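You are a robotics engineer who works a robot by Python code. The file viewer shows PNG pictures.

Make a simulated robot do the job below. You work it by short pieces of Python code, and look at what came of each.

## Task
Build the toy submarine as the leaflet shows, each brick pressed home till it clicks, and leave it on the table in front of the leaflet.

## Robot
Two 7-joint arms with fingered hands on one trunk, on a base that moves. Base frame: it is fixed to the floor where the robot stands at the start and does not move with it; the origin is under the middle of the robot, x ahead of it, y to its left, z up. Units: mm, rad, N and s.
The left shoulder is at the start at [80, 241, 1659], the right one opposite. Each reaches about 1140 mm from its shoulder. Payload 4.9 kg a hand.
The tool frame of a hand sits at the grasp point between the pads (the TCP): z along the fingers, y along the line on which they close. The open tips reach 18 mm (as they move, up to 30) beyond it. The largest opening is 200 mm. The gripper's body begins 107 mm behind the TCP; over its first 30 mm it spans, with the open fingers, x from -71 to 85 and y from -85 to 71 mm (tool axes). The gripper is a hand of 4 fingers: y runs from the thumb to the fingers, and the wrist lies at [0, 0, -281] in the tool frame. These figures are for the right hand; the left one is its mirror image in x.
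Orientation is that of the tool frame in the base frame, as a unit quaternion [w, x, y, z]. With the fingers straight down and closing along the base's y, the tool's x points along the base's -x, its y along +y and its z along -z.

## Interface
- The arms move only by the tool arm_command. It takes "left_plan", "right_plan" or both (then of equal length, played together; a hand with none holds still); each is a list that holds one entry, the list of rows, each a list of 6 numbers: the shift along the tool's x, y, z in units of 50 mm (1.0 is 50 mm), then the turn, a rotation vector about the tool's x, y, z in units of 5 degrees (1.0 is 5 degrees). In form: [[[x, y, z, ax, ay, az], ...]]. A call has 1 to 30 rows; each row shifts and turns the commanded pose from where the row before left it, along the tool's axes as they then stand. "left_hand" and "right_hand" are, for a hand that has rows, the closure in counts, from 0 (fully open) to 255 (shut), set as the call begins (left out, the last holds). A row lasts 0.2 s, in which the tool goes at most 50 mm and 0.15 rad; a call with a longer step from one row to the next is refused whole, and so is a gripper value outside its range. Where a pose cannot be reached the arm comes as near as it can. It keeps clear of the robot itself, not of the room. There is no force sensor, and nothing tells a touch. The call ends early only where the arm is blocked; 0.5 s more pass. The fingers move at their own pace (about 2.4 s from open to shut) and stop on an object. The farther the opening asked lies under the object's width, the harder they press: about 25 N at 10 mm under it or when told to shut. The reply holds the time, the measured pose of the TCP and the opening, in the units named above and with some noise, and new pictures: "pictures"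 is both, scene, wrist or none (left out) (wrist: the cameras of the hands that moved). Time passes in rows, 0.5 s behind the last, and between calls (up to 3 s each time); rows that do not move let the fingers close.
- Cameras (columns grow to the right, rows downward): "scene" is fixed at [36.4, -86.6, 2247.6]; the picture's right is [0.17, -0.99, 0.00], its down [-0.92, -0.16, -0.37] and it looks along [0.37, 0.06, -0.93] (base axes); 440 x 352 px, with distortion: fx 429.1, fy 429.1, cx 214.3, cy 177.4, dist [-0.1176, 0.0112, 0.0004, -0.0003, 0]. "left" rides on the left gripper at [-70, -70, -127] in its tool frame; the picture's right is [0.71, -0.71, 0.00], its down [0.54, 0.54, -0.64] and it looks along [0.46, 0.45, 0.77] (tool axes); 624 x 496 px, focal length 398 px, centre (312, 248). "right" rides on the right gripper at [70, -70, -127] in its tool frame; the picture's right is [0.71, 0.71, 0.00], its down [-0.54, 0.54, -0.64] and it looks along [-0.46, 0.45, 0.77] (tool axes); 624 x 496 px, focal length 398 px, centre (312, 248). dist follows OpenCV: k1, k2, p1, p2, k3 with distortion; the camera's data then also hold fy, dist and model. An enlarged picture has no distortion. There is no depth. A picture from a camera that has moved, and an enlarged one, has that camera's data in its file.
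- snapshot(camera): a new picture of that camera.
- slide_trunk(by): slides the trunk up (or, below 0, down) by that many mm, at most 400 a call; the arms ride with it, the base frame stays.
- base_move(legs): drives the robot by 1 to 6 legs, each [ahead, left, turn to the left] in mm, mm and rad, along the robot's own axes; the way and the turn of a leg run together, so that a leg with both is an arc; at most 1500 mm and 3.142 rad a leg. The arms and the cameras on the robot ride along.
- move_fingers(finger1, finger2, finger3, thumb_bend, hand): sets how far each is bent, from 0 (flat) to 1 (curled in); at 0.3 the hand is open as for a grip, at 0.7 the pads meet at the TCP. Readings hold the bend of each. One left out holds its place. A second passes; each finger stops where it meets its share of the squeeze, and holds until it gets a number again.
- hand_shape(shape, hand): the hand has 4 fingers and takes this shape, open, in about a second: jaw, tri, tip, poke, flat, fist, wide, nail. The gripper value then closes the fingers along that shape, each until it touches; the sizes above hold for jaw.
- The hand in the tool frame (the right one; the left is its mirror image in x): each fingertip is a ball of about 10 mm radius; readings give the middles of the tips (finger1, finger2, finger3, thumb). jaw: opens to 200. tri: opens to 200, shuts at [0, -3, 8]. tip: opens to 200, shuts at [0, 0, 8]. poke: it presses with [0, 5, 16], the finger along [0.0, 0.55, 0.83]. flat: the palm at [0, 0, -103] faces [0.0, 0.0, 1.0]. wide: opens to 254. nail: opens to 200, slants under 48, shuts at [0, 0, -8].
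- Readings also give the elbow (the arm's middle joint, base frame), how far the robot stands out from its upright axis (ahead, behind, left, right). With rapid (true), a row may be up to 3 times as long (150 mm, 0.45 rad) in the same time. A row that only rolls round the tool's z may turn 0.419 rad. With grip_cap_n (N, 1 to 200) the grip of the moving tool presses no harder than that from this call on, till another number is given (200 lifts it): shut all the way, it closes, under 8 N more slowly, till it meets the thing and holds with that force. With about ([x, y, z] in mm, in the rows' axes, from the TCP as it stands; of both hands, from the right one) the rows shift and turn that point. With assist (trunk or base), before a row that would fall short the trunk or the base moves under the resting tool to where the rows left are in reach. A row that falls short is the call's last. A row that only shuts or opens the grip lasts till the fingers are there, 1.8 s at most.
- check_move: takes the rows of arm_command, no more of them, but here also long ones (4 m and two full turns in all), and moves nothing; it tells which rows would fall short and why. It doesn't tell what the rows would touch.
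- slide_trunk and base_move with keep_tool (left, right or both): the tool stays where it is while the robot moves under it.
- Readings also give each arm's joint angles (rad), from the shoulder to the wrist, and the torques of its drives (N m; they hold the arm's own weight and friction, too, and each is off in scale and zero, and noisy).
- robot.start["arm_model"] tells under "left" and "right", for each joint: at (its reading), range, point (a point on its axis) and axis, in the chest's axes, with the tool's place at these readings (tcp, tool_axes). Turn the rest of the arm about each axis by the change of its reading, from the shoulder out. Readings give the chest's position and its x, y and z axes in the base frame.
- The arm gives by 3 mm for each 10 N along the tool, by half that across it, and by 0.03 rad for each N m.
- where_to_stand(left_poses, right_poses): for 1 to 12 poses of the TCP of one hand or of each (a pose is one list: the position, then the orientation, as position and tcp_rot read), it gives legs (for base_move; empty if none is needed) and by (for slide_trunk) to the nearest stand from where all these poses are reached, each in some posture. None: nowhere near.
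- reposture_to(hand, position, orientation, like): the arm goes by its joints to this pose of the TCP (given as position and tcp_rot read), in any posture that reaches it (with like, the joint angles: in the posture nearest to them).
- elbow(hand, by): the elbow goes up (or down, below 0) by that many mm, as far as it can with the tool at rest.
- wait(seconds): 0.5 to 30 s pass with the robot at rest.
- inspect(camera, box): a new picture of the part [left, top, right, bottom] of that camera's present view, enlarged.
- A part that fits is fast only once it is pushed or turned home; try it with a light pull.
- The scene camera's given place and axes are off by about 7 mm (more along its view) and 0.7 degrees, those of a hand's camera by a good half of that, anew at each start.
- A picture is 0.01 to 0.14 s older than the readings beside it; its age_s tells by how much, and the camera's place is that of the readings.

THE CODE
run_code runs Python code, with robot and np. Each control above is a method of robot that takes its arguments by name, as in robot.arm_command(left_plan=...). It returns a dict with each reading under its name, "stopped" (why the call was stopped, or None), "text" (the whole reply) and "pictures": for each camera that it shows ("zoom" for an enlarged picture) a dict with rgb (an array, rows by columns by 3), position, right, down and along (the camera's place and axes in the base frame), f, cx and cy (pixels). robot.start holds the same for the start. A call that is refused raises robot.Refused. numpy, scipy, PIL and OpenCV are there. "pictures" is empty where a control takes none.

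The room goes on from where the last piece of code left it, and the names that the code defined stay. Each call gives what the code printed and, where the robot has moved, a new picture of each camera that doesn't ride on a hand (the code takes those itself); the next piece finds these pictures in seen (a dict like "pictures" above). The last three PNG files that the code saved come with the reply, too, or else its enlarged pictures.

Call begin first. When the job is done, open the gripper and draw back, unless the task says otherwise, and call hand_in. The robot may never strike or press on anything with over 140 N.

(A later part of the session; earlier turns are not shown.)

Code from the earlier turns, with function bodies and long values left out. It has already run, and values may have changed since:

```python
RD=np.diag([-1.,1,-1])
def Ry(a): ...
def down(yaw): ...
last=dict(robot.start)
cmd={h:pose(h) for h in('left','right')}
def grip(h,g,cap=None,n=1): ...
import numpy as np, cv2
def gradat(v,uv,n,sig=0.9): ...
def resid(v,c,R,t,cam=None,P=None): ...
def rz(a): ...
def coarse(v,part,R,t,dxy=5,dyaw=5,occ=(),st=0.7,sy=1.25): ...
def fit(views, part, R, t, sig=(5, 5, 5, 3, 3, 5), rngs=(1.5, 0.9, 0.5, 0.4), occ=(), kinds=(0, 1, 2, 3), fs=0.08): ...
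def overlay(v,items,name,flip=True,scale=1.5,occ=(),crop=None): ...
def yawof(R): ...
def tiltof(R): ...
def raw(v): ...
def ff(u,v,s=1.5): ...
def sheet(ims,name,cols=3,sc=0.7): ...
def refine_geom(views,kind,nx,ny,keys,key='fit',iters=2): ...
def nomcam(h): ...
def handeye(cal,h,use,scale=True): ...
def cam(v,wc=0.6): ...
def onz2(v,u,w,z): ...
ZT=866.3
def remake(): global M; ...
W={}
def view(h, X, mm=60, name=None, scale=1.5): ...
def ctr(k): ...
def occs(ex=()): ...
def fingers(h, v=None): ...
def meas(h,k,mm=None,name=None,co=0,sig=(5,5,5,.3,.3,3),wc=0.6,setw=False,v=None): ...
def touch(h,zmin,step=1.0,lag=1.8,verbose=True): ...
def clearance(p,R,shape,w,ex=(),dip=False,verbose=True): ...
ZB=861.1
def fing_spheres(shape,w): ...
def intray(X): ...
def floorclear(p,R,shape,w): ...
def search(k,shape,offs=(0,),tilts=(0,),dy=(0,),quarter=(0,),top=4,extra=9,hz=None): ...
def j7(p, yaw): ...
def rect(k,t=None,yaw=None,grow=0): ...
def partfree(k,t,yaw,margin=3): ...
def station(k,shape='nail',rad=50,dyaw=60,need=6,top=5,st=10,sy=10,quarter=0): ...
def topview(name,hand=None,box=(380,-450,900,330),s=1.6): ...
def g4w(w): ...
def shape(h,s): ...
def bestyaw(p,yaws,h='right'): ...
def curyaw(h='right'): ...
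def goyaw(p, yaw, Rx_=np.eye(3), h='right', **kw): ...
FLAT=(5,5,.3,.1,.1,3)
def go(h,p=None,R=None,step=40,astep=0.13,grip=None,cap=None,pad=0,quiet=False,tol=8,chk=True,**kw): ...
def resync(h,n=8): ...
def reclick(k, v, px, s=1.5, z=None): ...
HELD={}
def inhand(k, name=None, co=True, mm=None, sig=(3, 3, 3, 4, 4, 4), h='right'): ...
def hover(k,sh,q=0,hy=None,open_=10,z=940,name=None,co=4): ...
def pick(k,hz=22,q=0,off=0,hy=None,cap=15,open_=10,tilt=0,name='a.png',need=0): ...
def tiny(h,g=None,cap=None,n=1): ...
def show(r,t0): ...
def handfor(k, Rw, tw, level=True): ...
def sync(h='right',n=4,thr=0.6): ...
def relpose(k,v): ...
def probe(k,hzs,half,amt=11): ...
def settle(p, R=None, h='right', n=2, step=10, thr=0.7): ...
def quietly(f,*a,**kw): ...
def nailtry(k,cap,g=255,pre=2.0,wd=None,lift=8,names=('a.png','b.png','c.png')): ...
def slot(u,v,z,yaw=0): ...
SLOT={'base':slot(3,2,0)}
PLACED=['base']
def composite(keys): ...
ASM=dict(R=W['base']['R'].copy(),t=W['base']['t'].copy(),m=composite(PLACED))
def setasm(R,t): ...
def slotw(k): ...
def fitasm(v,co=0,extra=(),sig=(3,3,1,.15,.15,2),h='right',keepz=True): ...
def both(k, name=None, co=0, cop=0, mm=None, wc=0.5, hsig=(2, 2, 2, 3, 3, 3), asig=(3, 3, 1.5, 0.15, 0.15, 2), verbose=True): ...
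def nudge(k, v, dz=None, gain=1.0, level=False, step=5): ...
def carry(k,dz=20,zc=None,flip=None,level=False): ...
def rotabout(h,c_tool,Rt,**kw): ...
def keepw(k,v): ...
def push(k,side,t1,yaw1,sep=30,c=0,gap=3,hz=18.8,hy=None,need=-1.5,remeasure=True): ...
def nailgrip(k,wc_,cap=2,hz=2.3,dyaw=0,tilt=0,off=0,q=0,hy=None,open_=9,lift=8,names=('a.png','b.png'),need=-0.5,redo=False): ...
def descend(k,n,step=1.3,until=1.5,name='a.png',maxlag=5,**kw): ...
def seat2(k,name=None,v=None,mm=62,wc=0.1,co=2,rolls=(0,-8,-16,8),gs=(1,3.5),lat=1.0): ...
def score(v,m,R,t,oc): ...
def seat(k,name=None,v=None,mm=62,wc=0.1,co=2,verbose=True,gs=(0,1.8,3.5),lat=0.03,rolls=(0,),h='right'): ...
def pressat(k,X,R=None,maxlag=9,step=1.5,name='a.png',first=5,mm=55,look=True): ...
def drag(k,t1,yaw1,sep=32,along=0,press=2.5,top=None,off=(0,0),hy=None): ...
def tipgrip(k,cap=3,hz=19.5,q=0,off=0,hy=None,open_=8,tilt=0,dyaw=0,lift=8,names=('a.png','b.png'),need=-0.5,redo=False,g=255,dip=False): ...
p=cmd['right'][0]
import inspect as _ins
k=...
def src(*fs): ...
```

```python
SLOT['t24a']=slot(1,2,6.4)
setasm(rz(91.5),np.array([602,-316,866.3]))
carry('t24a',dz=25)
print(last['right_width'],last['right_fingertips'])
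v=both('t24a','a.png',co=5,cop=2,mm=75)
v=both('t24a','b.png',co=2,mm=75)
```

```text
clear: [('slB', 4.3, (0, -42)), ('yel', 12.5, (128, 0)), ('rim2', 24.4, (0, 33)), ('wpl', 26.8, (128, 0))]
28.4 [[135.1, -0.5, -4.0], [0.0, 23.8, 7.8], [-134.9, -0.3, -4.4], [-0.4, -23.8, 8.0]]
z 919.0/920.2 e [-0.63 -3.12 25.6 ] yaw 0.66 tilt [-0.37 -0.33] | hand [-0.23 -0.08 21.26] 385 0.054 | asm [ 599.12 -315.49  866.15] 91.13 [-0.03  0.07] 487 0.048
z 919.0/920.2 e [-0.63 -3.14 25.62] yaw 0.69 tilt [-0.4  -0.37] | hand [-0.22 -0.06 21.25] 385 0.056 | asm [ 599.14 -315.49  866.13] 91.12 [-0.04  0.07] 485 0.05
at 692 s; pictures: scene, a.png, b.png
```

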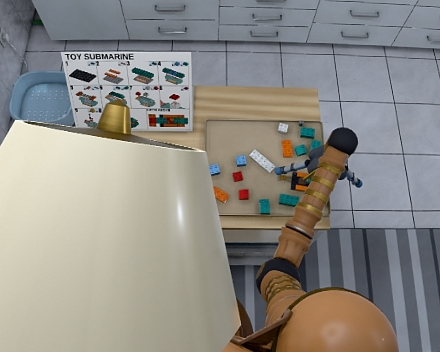

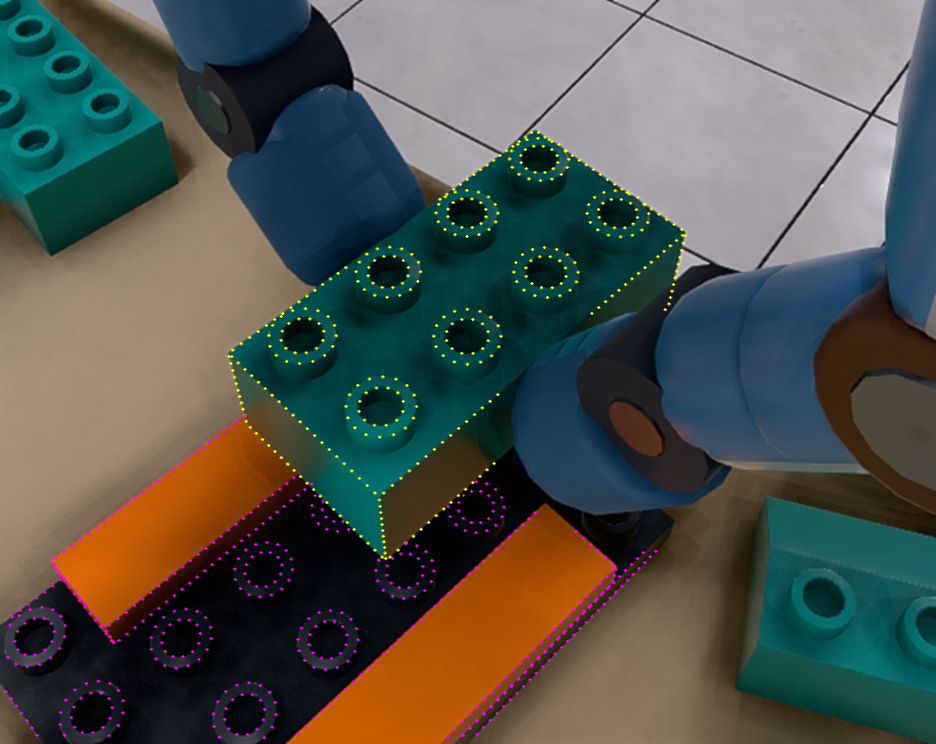

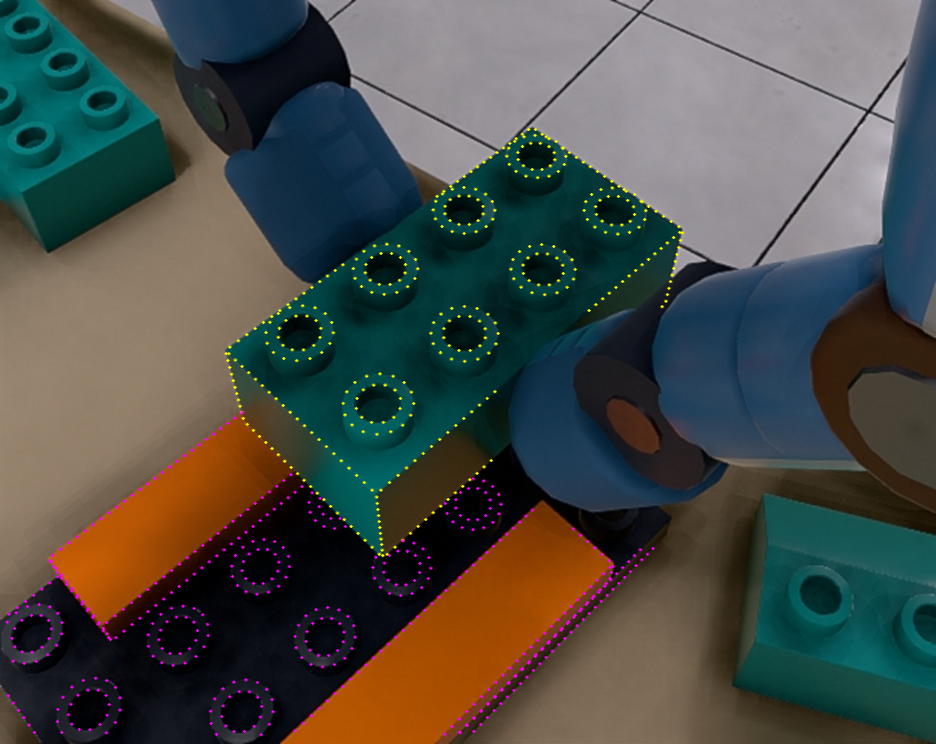

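```python
nudge('t24a',v,dz=14);v=both('t24a',co=2,wc=0.3)
nudge('t24a',v,dz=9);v=both('t24a','a.png',co=1.5,wc=0.2)
if abs(v['e'][:2]).max()>0.4 or abs(v['ey'])>0.4:
    nudge('t24a',v,dz=8);v=both('t24a','a.png',co=1.5,wc=0.2)
```

```text
z 907.4/907.1 e [ 0.18  0.25 13.68] yaw -0.24 tilt [-0.55 -0.23] | hand [-0.12 -0.12 21.12] 385 0.055 | asm [ 599.31 -316.16  865.99] 91.21 [-0.    0.05] 278 0.053
z 902.7/903.6 e [ 0.07 -0.1   9.25] yaw -0.22 tilt [-0.46 -0.27] | hand [-0.07 -0.14 21.05] 384 0.051 | asm [ 598.99 -316.14  866.56] 91.18 [-0.02  0.01] 277 0.053
at 694 s; pictures: scene, a.png
```

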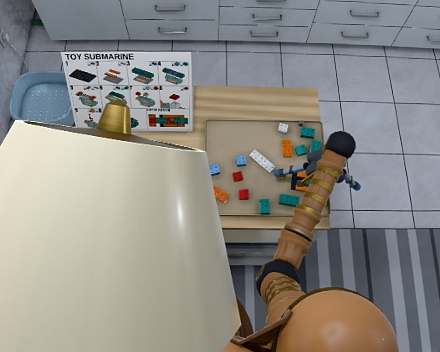

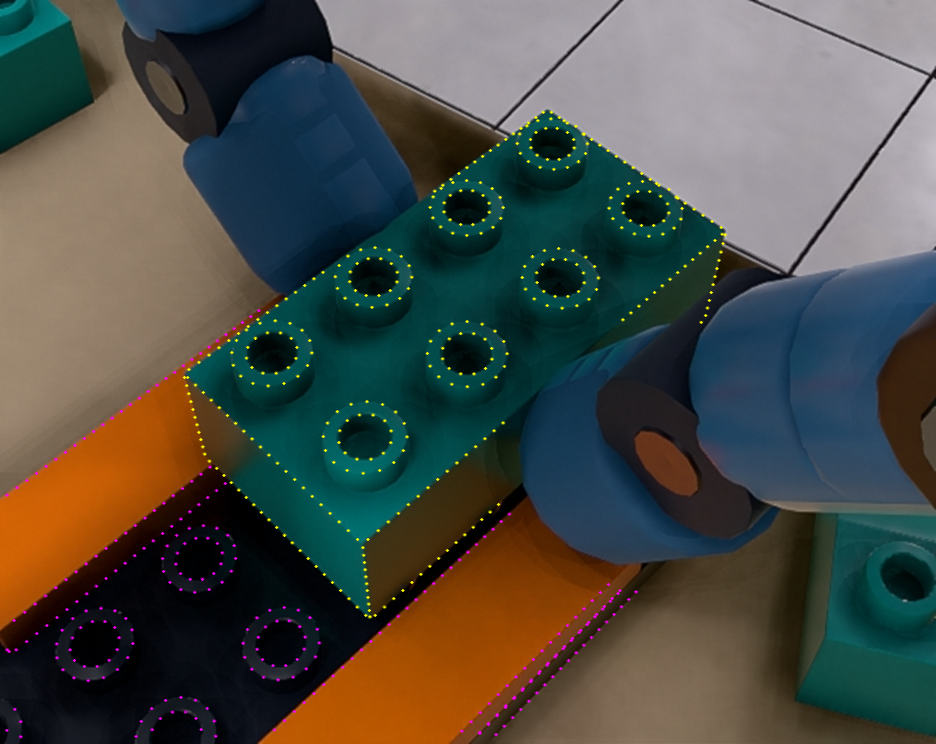

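```python
v=descend('t24a',5,step=1.5,until=3.4,maxlag=3)
```

```text
z 901.2/902.5 e [-0.42 -0.88  8.36] yaw -0.22 tilt [-0.59 -0.29] | hand [-0.07 -0.12 21.04] 386 0.047 | asm [ 599.45 -315.06  866.57] 91.15 [-0.02  0.04] 268 0.053
z 899.7/899.1 e [-0.32 -0.68  6.15] yaw -0.16 tilt [-1.73 -1.34] | hand [ 0.17  0.11 20.83] 385 0.053 | asm [ 599.01 -315.79  865.42] 91.17 [-0.01  0.05] 270 0.046
z 898.2/898.6 e [-0.48  0.08  4.86] yaw -0.19 tilt [-0.62 -0.15] | hand [-0.06 -0.16 20.92] 386 0.052 | asm [ 599.17 -314.99  866.08] 91.21 [-0.02  0.04] 270 0.046
z 896.7/898.1 e [0.26 0.23 2.16] yaw 0.07 tilt [ 0.03 -3.41] | hand [ 0.52 -0.41 24.07] 361 0.057 | asm [ 598.26 -316.6   865.72] 91.18 [-0.    0.04] 270 0.044
at 697 s; pictures: scene, a.png
```

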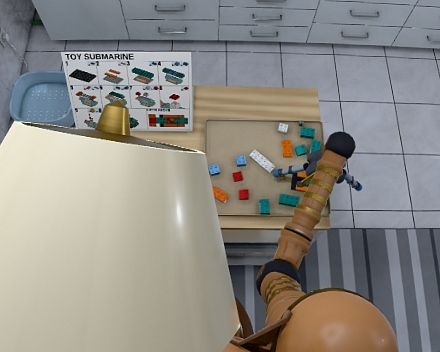

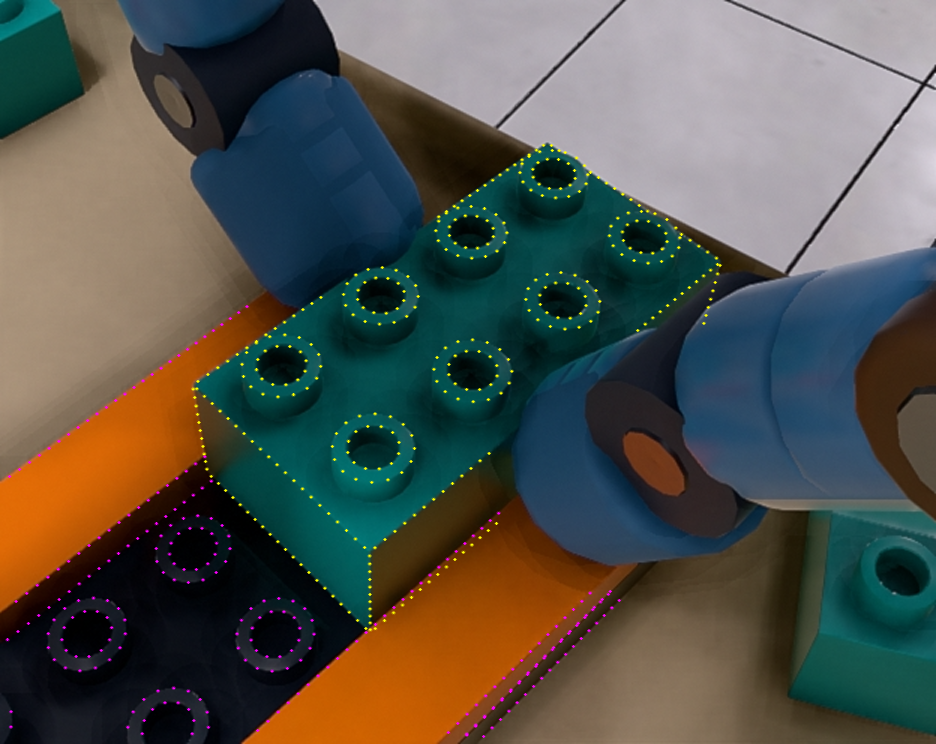

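```python
print(last['right_width'],last['right_fingertips'])
grip('right',g4w(44),cap=3,n=5)
go('right',cmd['right'][0]+[0,0,32],step=8,pad=1,quiet=True)
v=seat('t24a','a.png',lat=0.5,mm=70)
```

```text
23.2 [[142.4, -0.7, -8.5], [0.2, 23.3, 9.2], [-142.5, -0.5, -9.3], [-0.3, -22.8, 8.9]]
t24a z 928.7/928.1 e [ 0.07 -0.82  0.01] yaw 0.38 tilt [ 0.29 -4.48] 369 0.061 sc 0.96 | asm [ 599.67 -315.9   867.54] 91.08 [0.   0.01] 342 0.098
at 700 s; pictures: scene, a.png
```

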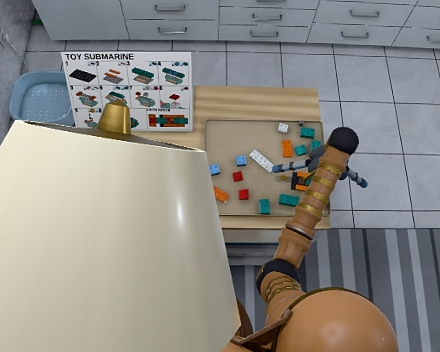

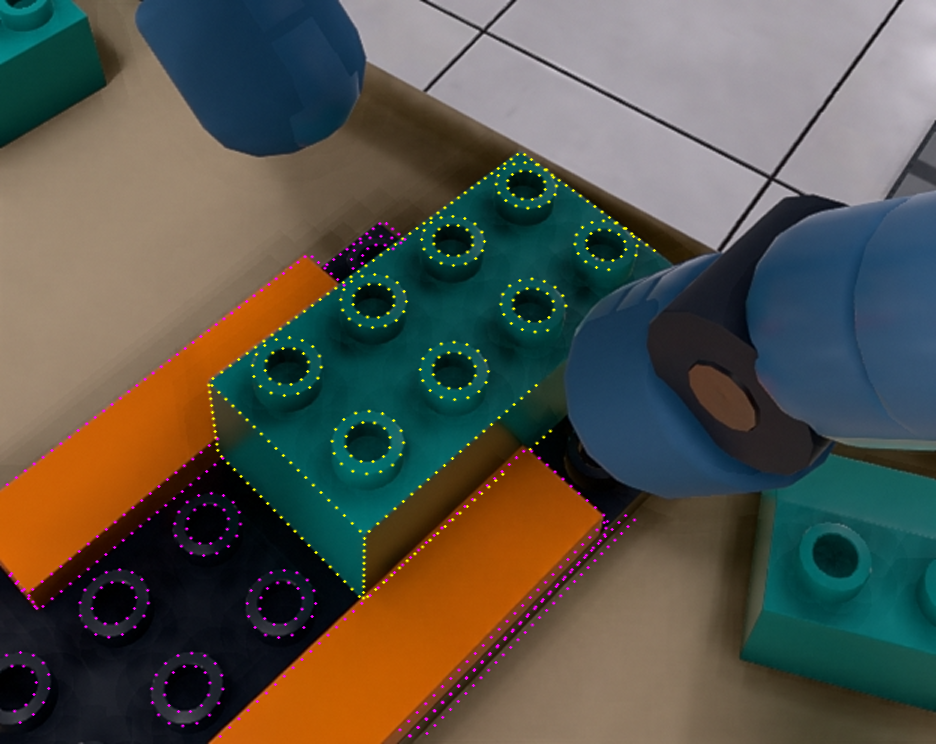

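```python
def A(u,v,z): return ASM['t']+ASM['R']@np.array([(u-3)*16.,(v-2)*16.,z])
go('right',cmd['right'][0]+[0,0,6],quiet=True)
grip('right',g4w(3),cap=1,n=6);print(last['right_width'],last['right_fingertips'])
pressat('t24a',A(2,2,25.6+3),maxlag=7,first=6)
go('right',cmd['right'][0]+[0,0,12],quiet=True,step=8);grip('right',g4w(60),cap=3,n=4)
v=seat('t24a','b.png',lat=0.3,mm=70)
```

```text
0.1 [[141.7, 0.5, -10.1], [-0.3, 6.5, 8.7], [-142.3, 0.4, -10.0], [-0.1, -8.6, 8.9]]
press 4.5/5.4 3.0/3.8 1.5/2.5 0.0/0.6 -1.5/-0.4 -3.0/-0.8 -4.5/-1.1 -6.0/-2.8 -7.5/-3.0 -9.0/-3.1 -10.5/-4.0 -12.0/-4.2 torques 12.91 4.86
t24a z 930.9/931.6 e [-0.01 -0.05 -0.51] yaw -0.21 tilt [ 1.29 -0.5 ] 264 0.164 sc 0.55 | asm [ 601.4  -318.19  866.29] 90.09 [-0.02  0.  ] 182 0.162
at 718 s; pictures: scene, a.png, b.png
```

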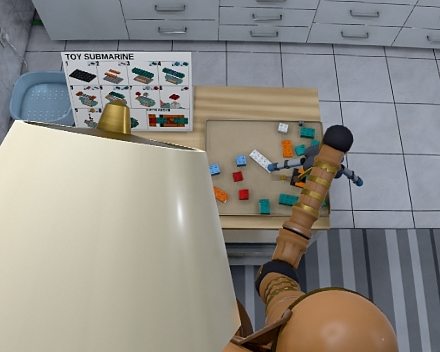

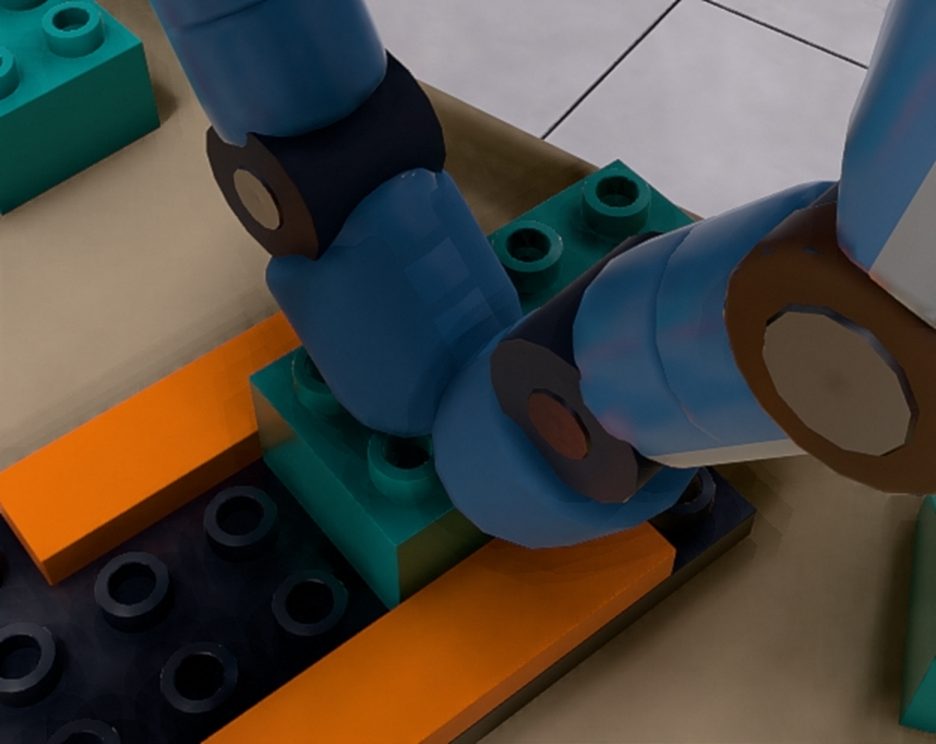

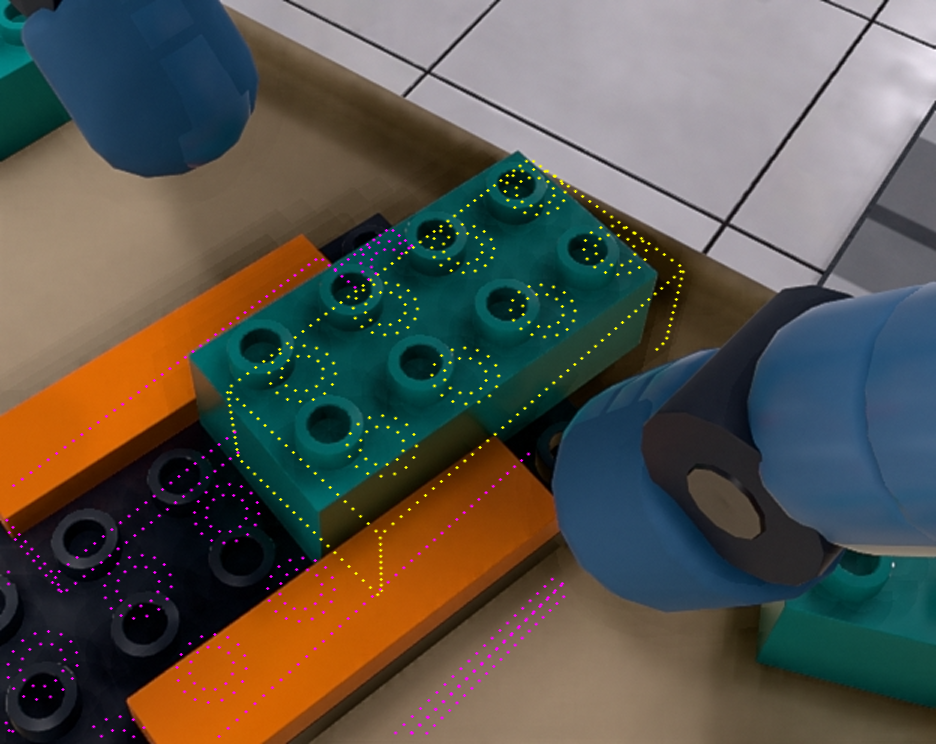

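```python
PLACED.append('t24a');ASM['m']=composite(PLACED);HELD.clear()
def wide(co=12,dy=10,name=None,mm=75,X=None,h='right'):
    v=view(h,ASM['t']+[0,0,15] if X is None else X,mm);oc=fingers(h,v)
    R,t=coarse(v,ASM['m'],ASM['R'],ASM['t'],co,dy,oc,st=1.0,sy=1.25);setasm(rz(yawof(R)),np.r_[t[:2],ASM['t'][2]])
    R,t,info=fitasm(v,1.5);print('asm',t,'%.2f'%yawof(R),tiltof(R),info['n'],info['med'],'sc %.2f'%score(v,ASM['m'],R,t,oc))
    if name:overlay(v,[(ASM['m'],R,t)],name,occ=oc)
    return v
wide(name='a.png')
v=seat('t24a','b.png',lat=0.03,mm=70)
```

```text
asm [ 610.17 -315.57  865.99] 84.39 [ 0.   -0.03] 1103 0.06 sc 0.99
t24a z 930.9/931.6 e [ 0.    0.01 -0.06] yaw -0.05 tilt [-0.19  0.01] 402 0.062 sc 0.98 | asm [ 609.97 -316.21  866.45] 84.46 [-0.01  0.07] 414 0.058
at 718 s; pictures: a.png, b.png
```

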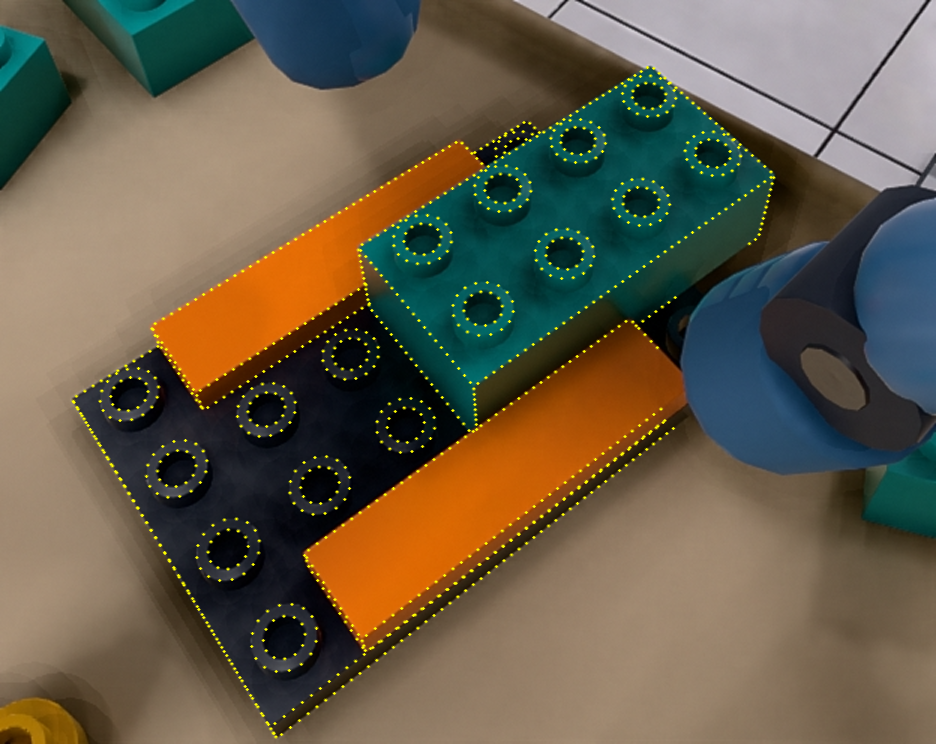

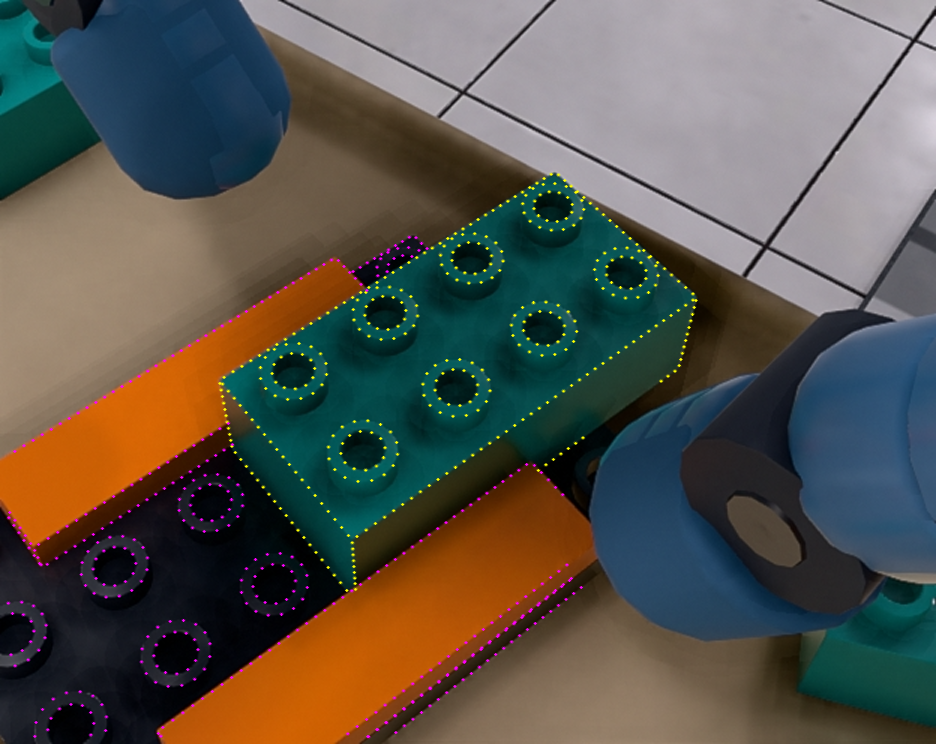

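```python
for k in ['t24b','t24c']:
    search(k,'tip',offs=(0,-4,4,-8,8),tilts=(0,-3,3,-6,6),quarter=(0,),top=3,hz=21)
    search(k,'tip',offs=(0,),tilts=(0,-3,3),quarter=(90,),top=1,hz=21)
topview('a.png')
```

```text
t24b c -11.7 q 0 off 0 tilt 0 dyaw 0  clear: [('slA', -11.7, (0, -42)), ('rim2', -6.8, (0, 32)), ('t24a', 1.0, (-143, 0)), ('tileB', 13.2, (-143, 0))]
t24b c -11.1 q 0 off -8 tilt 0 dyaw 0  clear: [('slA', -11.1, (0, -42)), ('rim2', -7.0, (0, 32)), ('t24a', -2.5, (-143, 0)), ('tileB', 13.2, (-143, 0))]
t24b c -11.7 q 0 off 4 tilt 0 dyaw 0  clear: [('slA', -11.7, (0, -42)), ('rim2', -6.7, (0, 32)), ('t24a', 4.1, (-143, 0)), ('tileB', 13.2, (-143, 0))]
t24b c -1.5 q 90 off 0 tilt 0 dyaw 0  clear: [('t23a', -1.5, (0, 48)), ('rim2', 8.6, (0, 48)), ('tileA', 17.2, (0, -66)), ('base', 19.4, (0, -58))]
t24c c 3.7 q 0 off -8 tilt 0 dyaw 0  clear: [('rim3', 3.7, (0, -42)), ('slR', 3.8, (143, 0)), ('slB', 9.8, (-143, 0)), ('base', 12.6, (0, 42))]
t24c c 3.4 q 0 off -4 tilt 0 dyaw 0  clear: [('rim3', 3.4, (0, -42)), ('slR', 3.8, (143, 0)), ('slB', 11.5, (-143, 0)), ('base', 11.8, (0, 42))]
t24c c 3.0 q 0 off 0 tilt 0 dyaw 0  clear: [('rim3', 3.0, (0, -42)), ('slR', 3.8, (143, 0)), ('base', 11.5, (0, 42)), ('tileB', 13.2, (0, 42))]
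t24c c 3.1 q 90 off 0 tilt 0 dyaw 0  clear: [('t23b', 3.1, (0, 58)), ('slB', 19.3, (0, -66)), ('slA', 22.1, (-143, 0)), ('base', 22.3, (-143, 0))]
at 718 s; pictures: a.png
```

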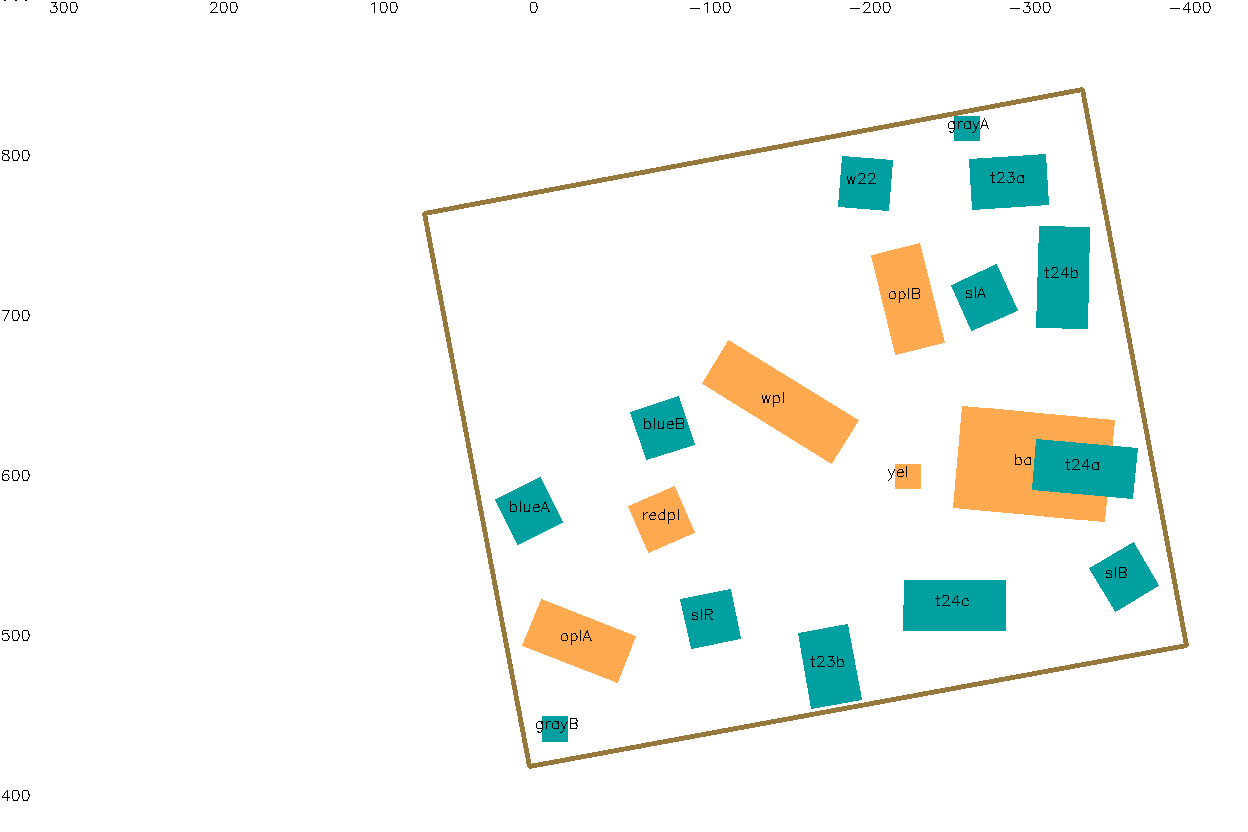

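```python
st=station('t24c','tip',rad=30,dyaw=30,need=5,top=6,st=5,sy=5)
for o in (8,12,16):
  for tl in (0,-3,3):
    k='t24c';w=W[k];y=yawof(w['R']);R=down(y)@Ry(tl);print(o,tl,end='');clearance(w['t']+rz(y)@[o,0,22],R,'tip',38,ex=[k],dip=True)
```

```text
t24c 5 0 -10  clear: [('rim3', 5.5, (-128, 0)), ('tileB', 6.5, (0, 42)), ('base', 7.6, (0, 42)), ('rim2', 9.7, (-128, 0))]
t24c 0 0 -20  clear: [('rim3', 5.9, (0, -42)), ('tileB', 10.8, (0, 42)), ('base', 12.5, (0, 42)), ('rim2', 20.9, (-128, 0))]
t24c 5 -5 -10  clear: [('rim3', 5.1, (-128, 0)), ('tileB', 5.1, (0, 42)), ('rim2', 6.7, (-128, 0)), ('base', 7.2, (0, 42))]
t24c 5 5 -10  clear: [('rim3', 6.0, (-128, 0)), ('base', 7.9, (0, 42)), ('tileB', 9.0, (0, 42)), ('slR', 9.4, (128, 0))]
t24c 0 0 -25  clear: [('rim3', 7.2, (0, -42)), ('tileB', 11.8, (0, 42)), ('base', 13.4, (0, 42)), ('t24a', 28.5, (0, 56))]
t24c 0 -5 -20  clear: [('rim3', 5.3, (0, -42)), ('tileB', 10.4, (0, 42)), ('base', 12.1, (0, 42)), ('rim2', 17.8, (-128, 0))]
8 0  clear: [('rim3', 3.9, (0, -40)), ('rim2', 4.5, (-128, 0)), ('slB', 4.8, (-128, 0)), ('slR', 5.1, (143, 0))]
8 -3  clear: [('slR', -2.3, (143, 0)), ('rim3', 3.9, (0, -40)), ('slB', 7.1, (-128, 0)), ('rim2', 11.1, (-128, 0))]
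8 3  clear: [('rim2', -2.0, (-128, 0)), ('rim3', 3.9, (0, -40)), ('slB', 4.6, (-128, 0)), ('slR', 9.7, (128, 0))]
12 0  clear: [('rim3', 3.5, (0, -40)), ('rim2', 4.0, (-128, 0)), ('slR', 6.3, (143, 0)), ('slB', 7.3, (-128, 0))]
12 -3  clear: [('slR', -0.6, (143, 0)), ('rim3', 3.5, (0, -40)), ('slB', 9.2, (-128, 0)), ('tileB', 10.6, (0, 40))]
12 3  clear: [('rim2', -2.7, (-128, 0)), ('rim3', 3.5, (0, -40)), ('slB', 7.0, (-128, 0)), ('tileB', 10.6, (0, 40))]
16 0  clear: [('rim3', 3.2, (0, -40)), ('rim2', 4.3, (-128, 0)), ('slR', 8.2, (143, 0)), ('slB', 10.2, (-128, 0))]
16 -3  clear: [('slR', 2.0, (143, 0)), ('rim3', 3.2, (0, -40)), ('tileB', 10.3, (0, 40)), ('rim2', 10.9, (-128, 0))]
16 3  clear: [('rim2', -2.2, (-128, 0)), ('rim3', 3.2, (0, -40)), ('slB', 10.0, (-128, 0)), ('tileB', 10.3, (0, 40))]
at 718 s; pictures: none, as the robot has not moved
```

```python
hy,wd=hover('t24c','tip',name='a.png')
w=W['t24c'];drag('t24c',w['t']+[2,2,0],yawof(w['R'])-20)
v=meas('right','t24c',co=6,sig=FLAT,setw=True,name='b.png')
```

```text
t24c [ 523.33 -267.45  866.08] yaw -90.28 tilt [0.03 0.02] 355 0.029 [0.07 0.06 0.15]
  clear: [('slA', 30.7, (143, 0)), ('t23b', 33.0, (0, -35)), ('base', 37.3, (143, 0)), ('oplB', 37.6, (143, 0))]
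  clear: [('slA', 33.0, (143, 0)), ('tileA', 34.3, (143, 0)), ('t23b', 35.3, (0, -27)), ('rim3', 36.8, (0, 18))]
  clear: [('t24a', 30.6, (143, 0)), ('tileA', 32.9, (143, 0)), ('rim3', 35.3, (0, 18)), ('base', 36.1, (143, 0))]
touch 905.0/904.7 903.5/904.0 902.0/903.5 900.5/903.2
right at [ 526.6 -264.5  903.5] err [1.3 1.  2.8] rot err [-0.02 -0.11 -0.  ] w 11.9
t24c [ 525.51 -265.47  866.22] yaw -105.28 tilt [ 0.01 -0.  ] 260 0.166 [0.13 0.08 0.23]
at 735 s; pictures: scene, a.png, b.png
```

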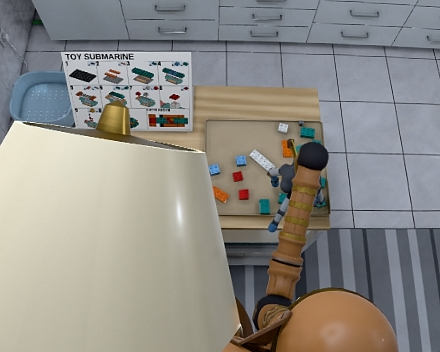

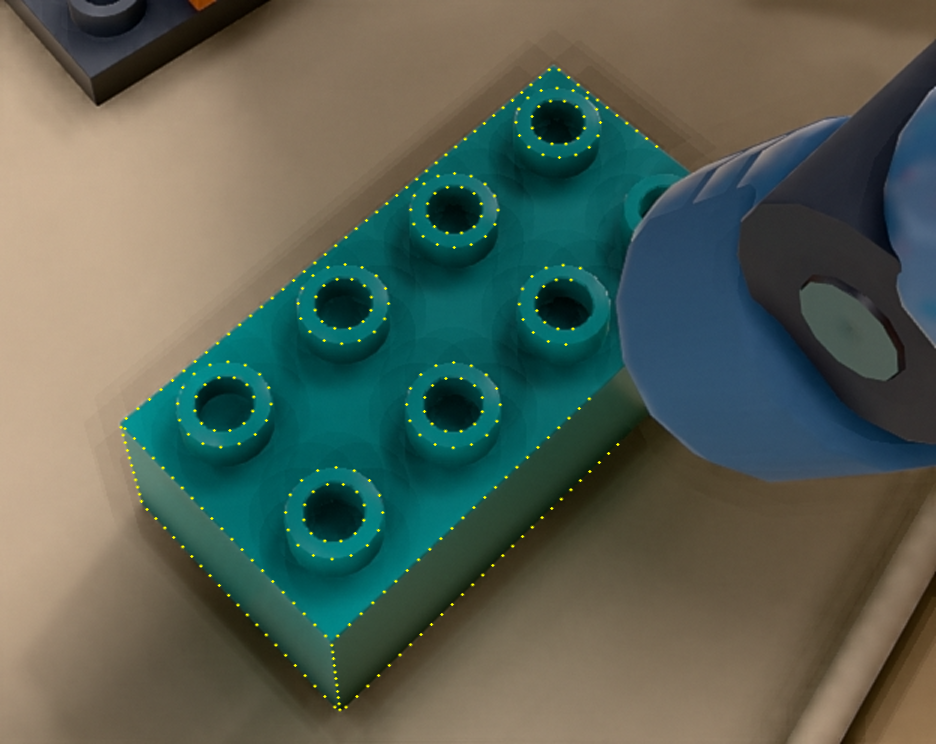

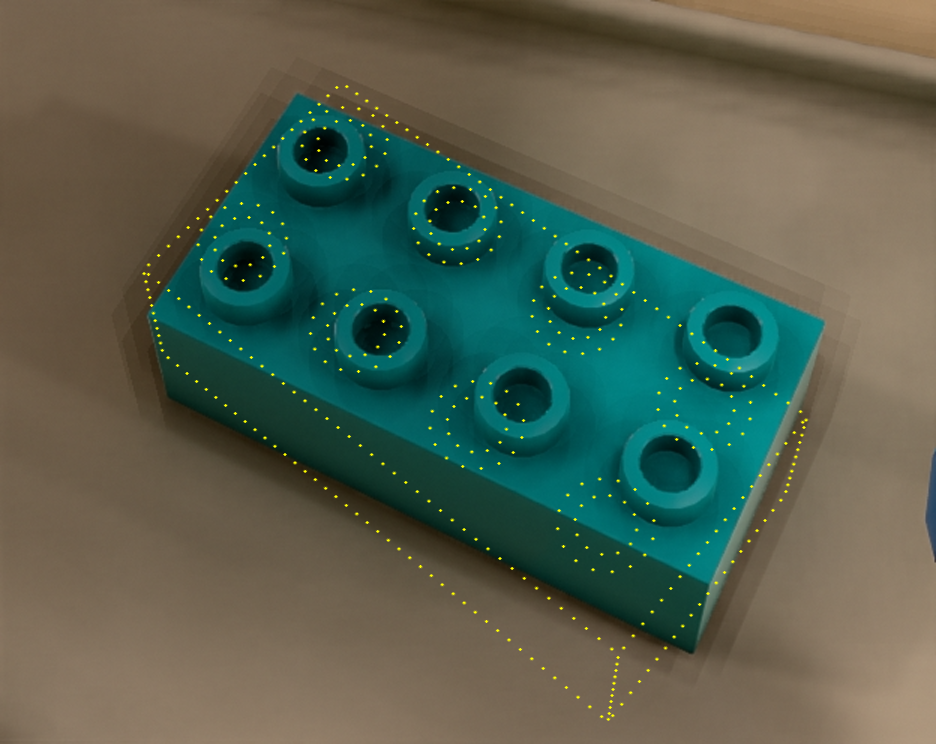

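```python
def remeas(k,co=10,dy=25,name=None,h='right',v=None):
    w=W[k];m=M[w['ty']];v=v or view(h,ctr(k),max(30,m['nx']*8*1.25+10)+co*0.6);oc=occs([k])+fingers(h,v);rnd=m['kind'] in('round','rplate')
    R,t=coarse(v,m,w['R'],w['t'],co,0 if rnd else dy,oc,st=1.0,sy=2.0);w['R'],w['t']=R,t
    v=meas(h,k,co=1.5,sig=FLAT,setw=True,name=name,v=v);print('  score %.2f'%score(v,m,*v['fit'],oc));w['t'][2]=ZT if intray([w['t']])[0] else ZB
    return v
v=remeas('t24c',name='a.png')
k='t24c';w=W[k];y=yawof(w['R'])
for o in (0,4,8):
    R=down(y);print(o,end='');clearance(w['t']+rz(y)@[o,0,22],R,'tip',39,ex=[k],dip=True)
```

```text
t24c [ 522.22 -264.82  866.02] yaw -92.13 tilt [-0.01  0.02] 445 0.04 [0.07 0.04 0.13]
  score 0.99
0  clear: [('slR', -1.1, (128, 0)), ('slB', 2.6, (-128, 0)), ('rim3', 5.0, (0, -40)), ('rim2', 8.7, (-128, 0))]
4  clear: [('slR', 2.7, (128, 0)), ('rim3', 4.5, (0, -40)), ('slB', 4.8, (-128, 0)), ('rim2', 6.7, (-128, 0))]
8  clear: [('rim3', 4.1, (0, -40)), ('slR', 5.0, (143, 0)), ('rim2', 5.1, (-128, 0)), ('slB', 6.9, (-128, 0))]
at 735 s; pictures: a.png
```

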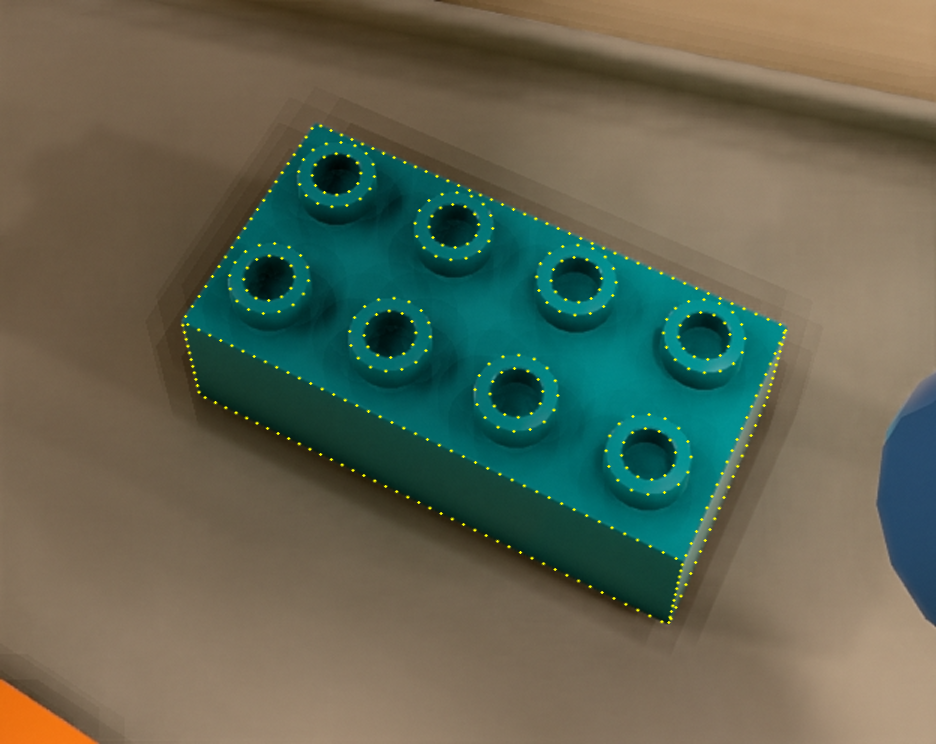

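```python
_s=_ins.getsource(clearance).replace("[(128,0,-3,11),(-128,0,-3,11)]","[(128,0,-3,11),(-128,0,-3,11),(136,0,-4,10.5),(-136,0,-4,10.5)]");exec(_s);CLSRC=_s
for d in (-6,-9,-12):
    R=down(y+d);print(d,end='');clearance(w['t']+[0,0,21.5],R,'tip',40,ex=[k],dip=True)
tipgrip('t24c',cap=3,hz=21.5,dyaw=-9,dip=True,need=1)
```

```text
-6  clear: [('slR', 0.7, (136, 0)), ('rim3', 4.9, (0, -41)), ('rim2', 7.6, (-136, 0)), ('tileB', 11.7, (0, 41))]
-9  clear: [('rim3', 4.0, (-128, 0)), ('slR', 7.6, (136, 0)), ('rim2', 8.8, (-136, 0)), ('tileB', 11.1, (0, 41))]
-12  clear: [('rim3', 3.6, (-128, 0)), ('tileB', 10.8, (0, 41)), ('rim2', 10.9, (-136, 0)), ('base', 12.0, (0, 41))]
t24c [ 522.86 -264.77  866.56] yaw -92.17 tilt [0.03 0.01] 350 0.032 [0.07 0.07 0.15]
  clear: [('rim3', 4.1, (-128, 0)), ('slR', 8.2, (136, 0)), ('rim2', 8.8, (-136, 0)), ('tileB', 10.6, (0, 41))]
before [-0.43 -0.11 21.63]
  t 0.0 w 40.3 f2 (29.9 8.2) th (-30.6 7.8) f1 (146 -14) z 888.3
  t 1.5 w 13.2 f2 (21.7 10.4) th (-18.9 9.1) f1 (140 -8) z 889.3
  t 2.2 w 12.2 f2 (21.7 10.4) th (-18.9 9.1) f1 (132 -2) z 889.1
  t 2.9 w 12.2 f2 (21.7 10.4) th (-18.9 9.1) f1 (132 -2) z 888.9
closed [-0.12  1.23 23.  ] [-0.95 -1.62]
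  t 3.8 w 12.2 f2 (21.7 10.4) th (-18.9 9.1) f1 (132 -2) z 895.9
in hand t24c [ 0.1   0.3  21.94] rel yaw 2.34 tilt(world) [-0.99 -1.19] z 874.2 {'n': 283, 'med': 0.125, 'sd': array([0.13, 0.18, 0.22, 0.21, 0.31, 0.16])}
  t 5.3 w 12.2 f2 (21.7 10.4) th (-18.9 9.1) f1 (132 -2) z 895.9
in hand t24c [-0.41  0.89 22.32] rel yaw 1.27 tilt(world) [-1.1  -1.03] z 873.8 {'n': 299, 'med': 0.149, 'sd': array([0.16, 0.2 , 0.24, 0.21, 0.33, 0.15])}
at 747 s; pictures: scene, a.png, b.png
```

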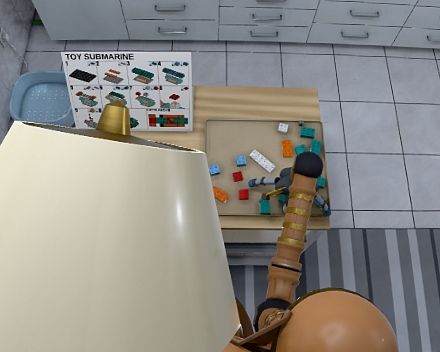

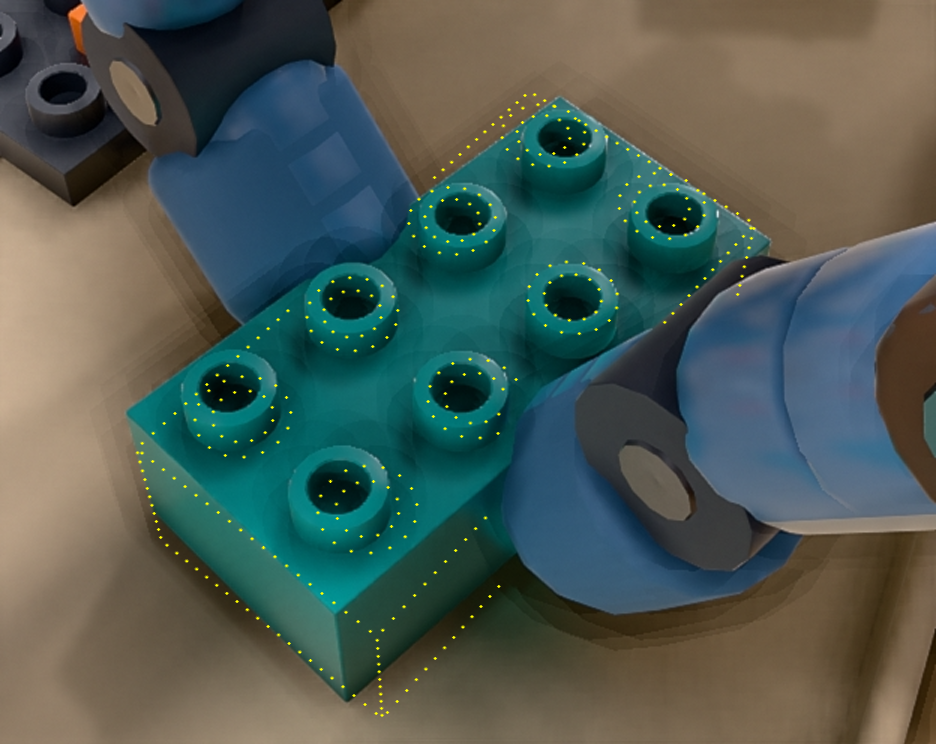

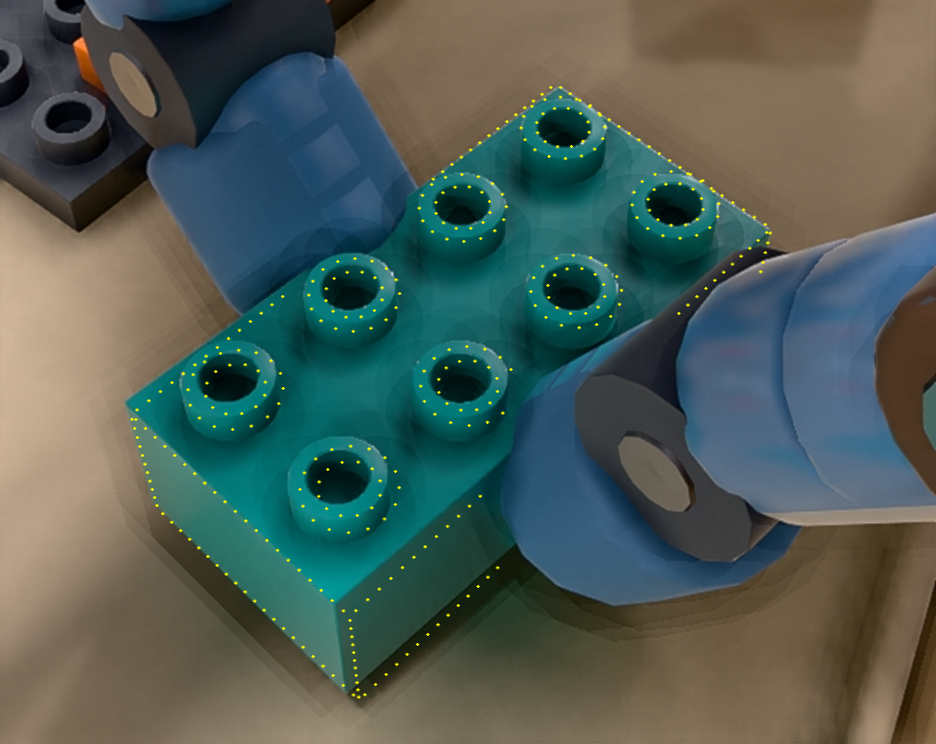

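```python
HELD['t24c']=(RD.copy(),np.array([0,1,21.5]));v=inhand('t24c','a.png')
SLOT['t24c']=slot(5,2,6.4)
carry('t24c',dz=28)
print(last['right_width'],last['right_fingertips'])
v=both('t24c','b.png',co=3,cop=2,mm=75)
```

```text
in hand t24c [-0.1   0.99 22.12] rel yaw -0.26 tilt(world) [0.05 0.21] z 874.0 {'n': 379, 'med': 0.041, 'sd': array([0.09, 0.1 , 0.13, 0.12, 0.16, 0.08])}
  clear: [('wpl', 11.9, (128, 0)), ('rim2', 16.7, (-128, 0)), ('slA', 26.6, (0, 50)), ('yel', 29.2, (0, -33))]
12.2 [[132.4, 0.1, -2.2], [-0.8, 21.7, 10.4], [-131.0, -0.2, -2.1], [-0.1, -18.9, 9.1]]
z 922.8/923.2 e [ 0.12  0.3  28.25] yaw -0.02 tilt [ 0.22 -0.1 ] | hand [-0.13  0.94 22.08] 378 0.052 | asm [ 610.   -316.18  866.14] 84.44 [0.01 0.03] 345 0.067
at 751 s; pictures: scene, a.png, b.png
```

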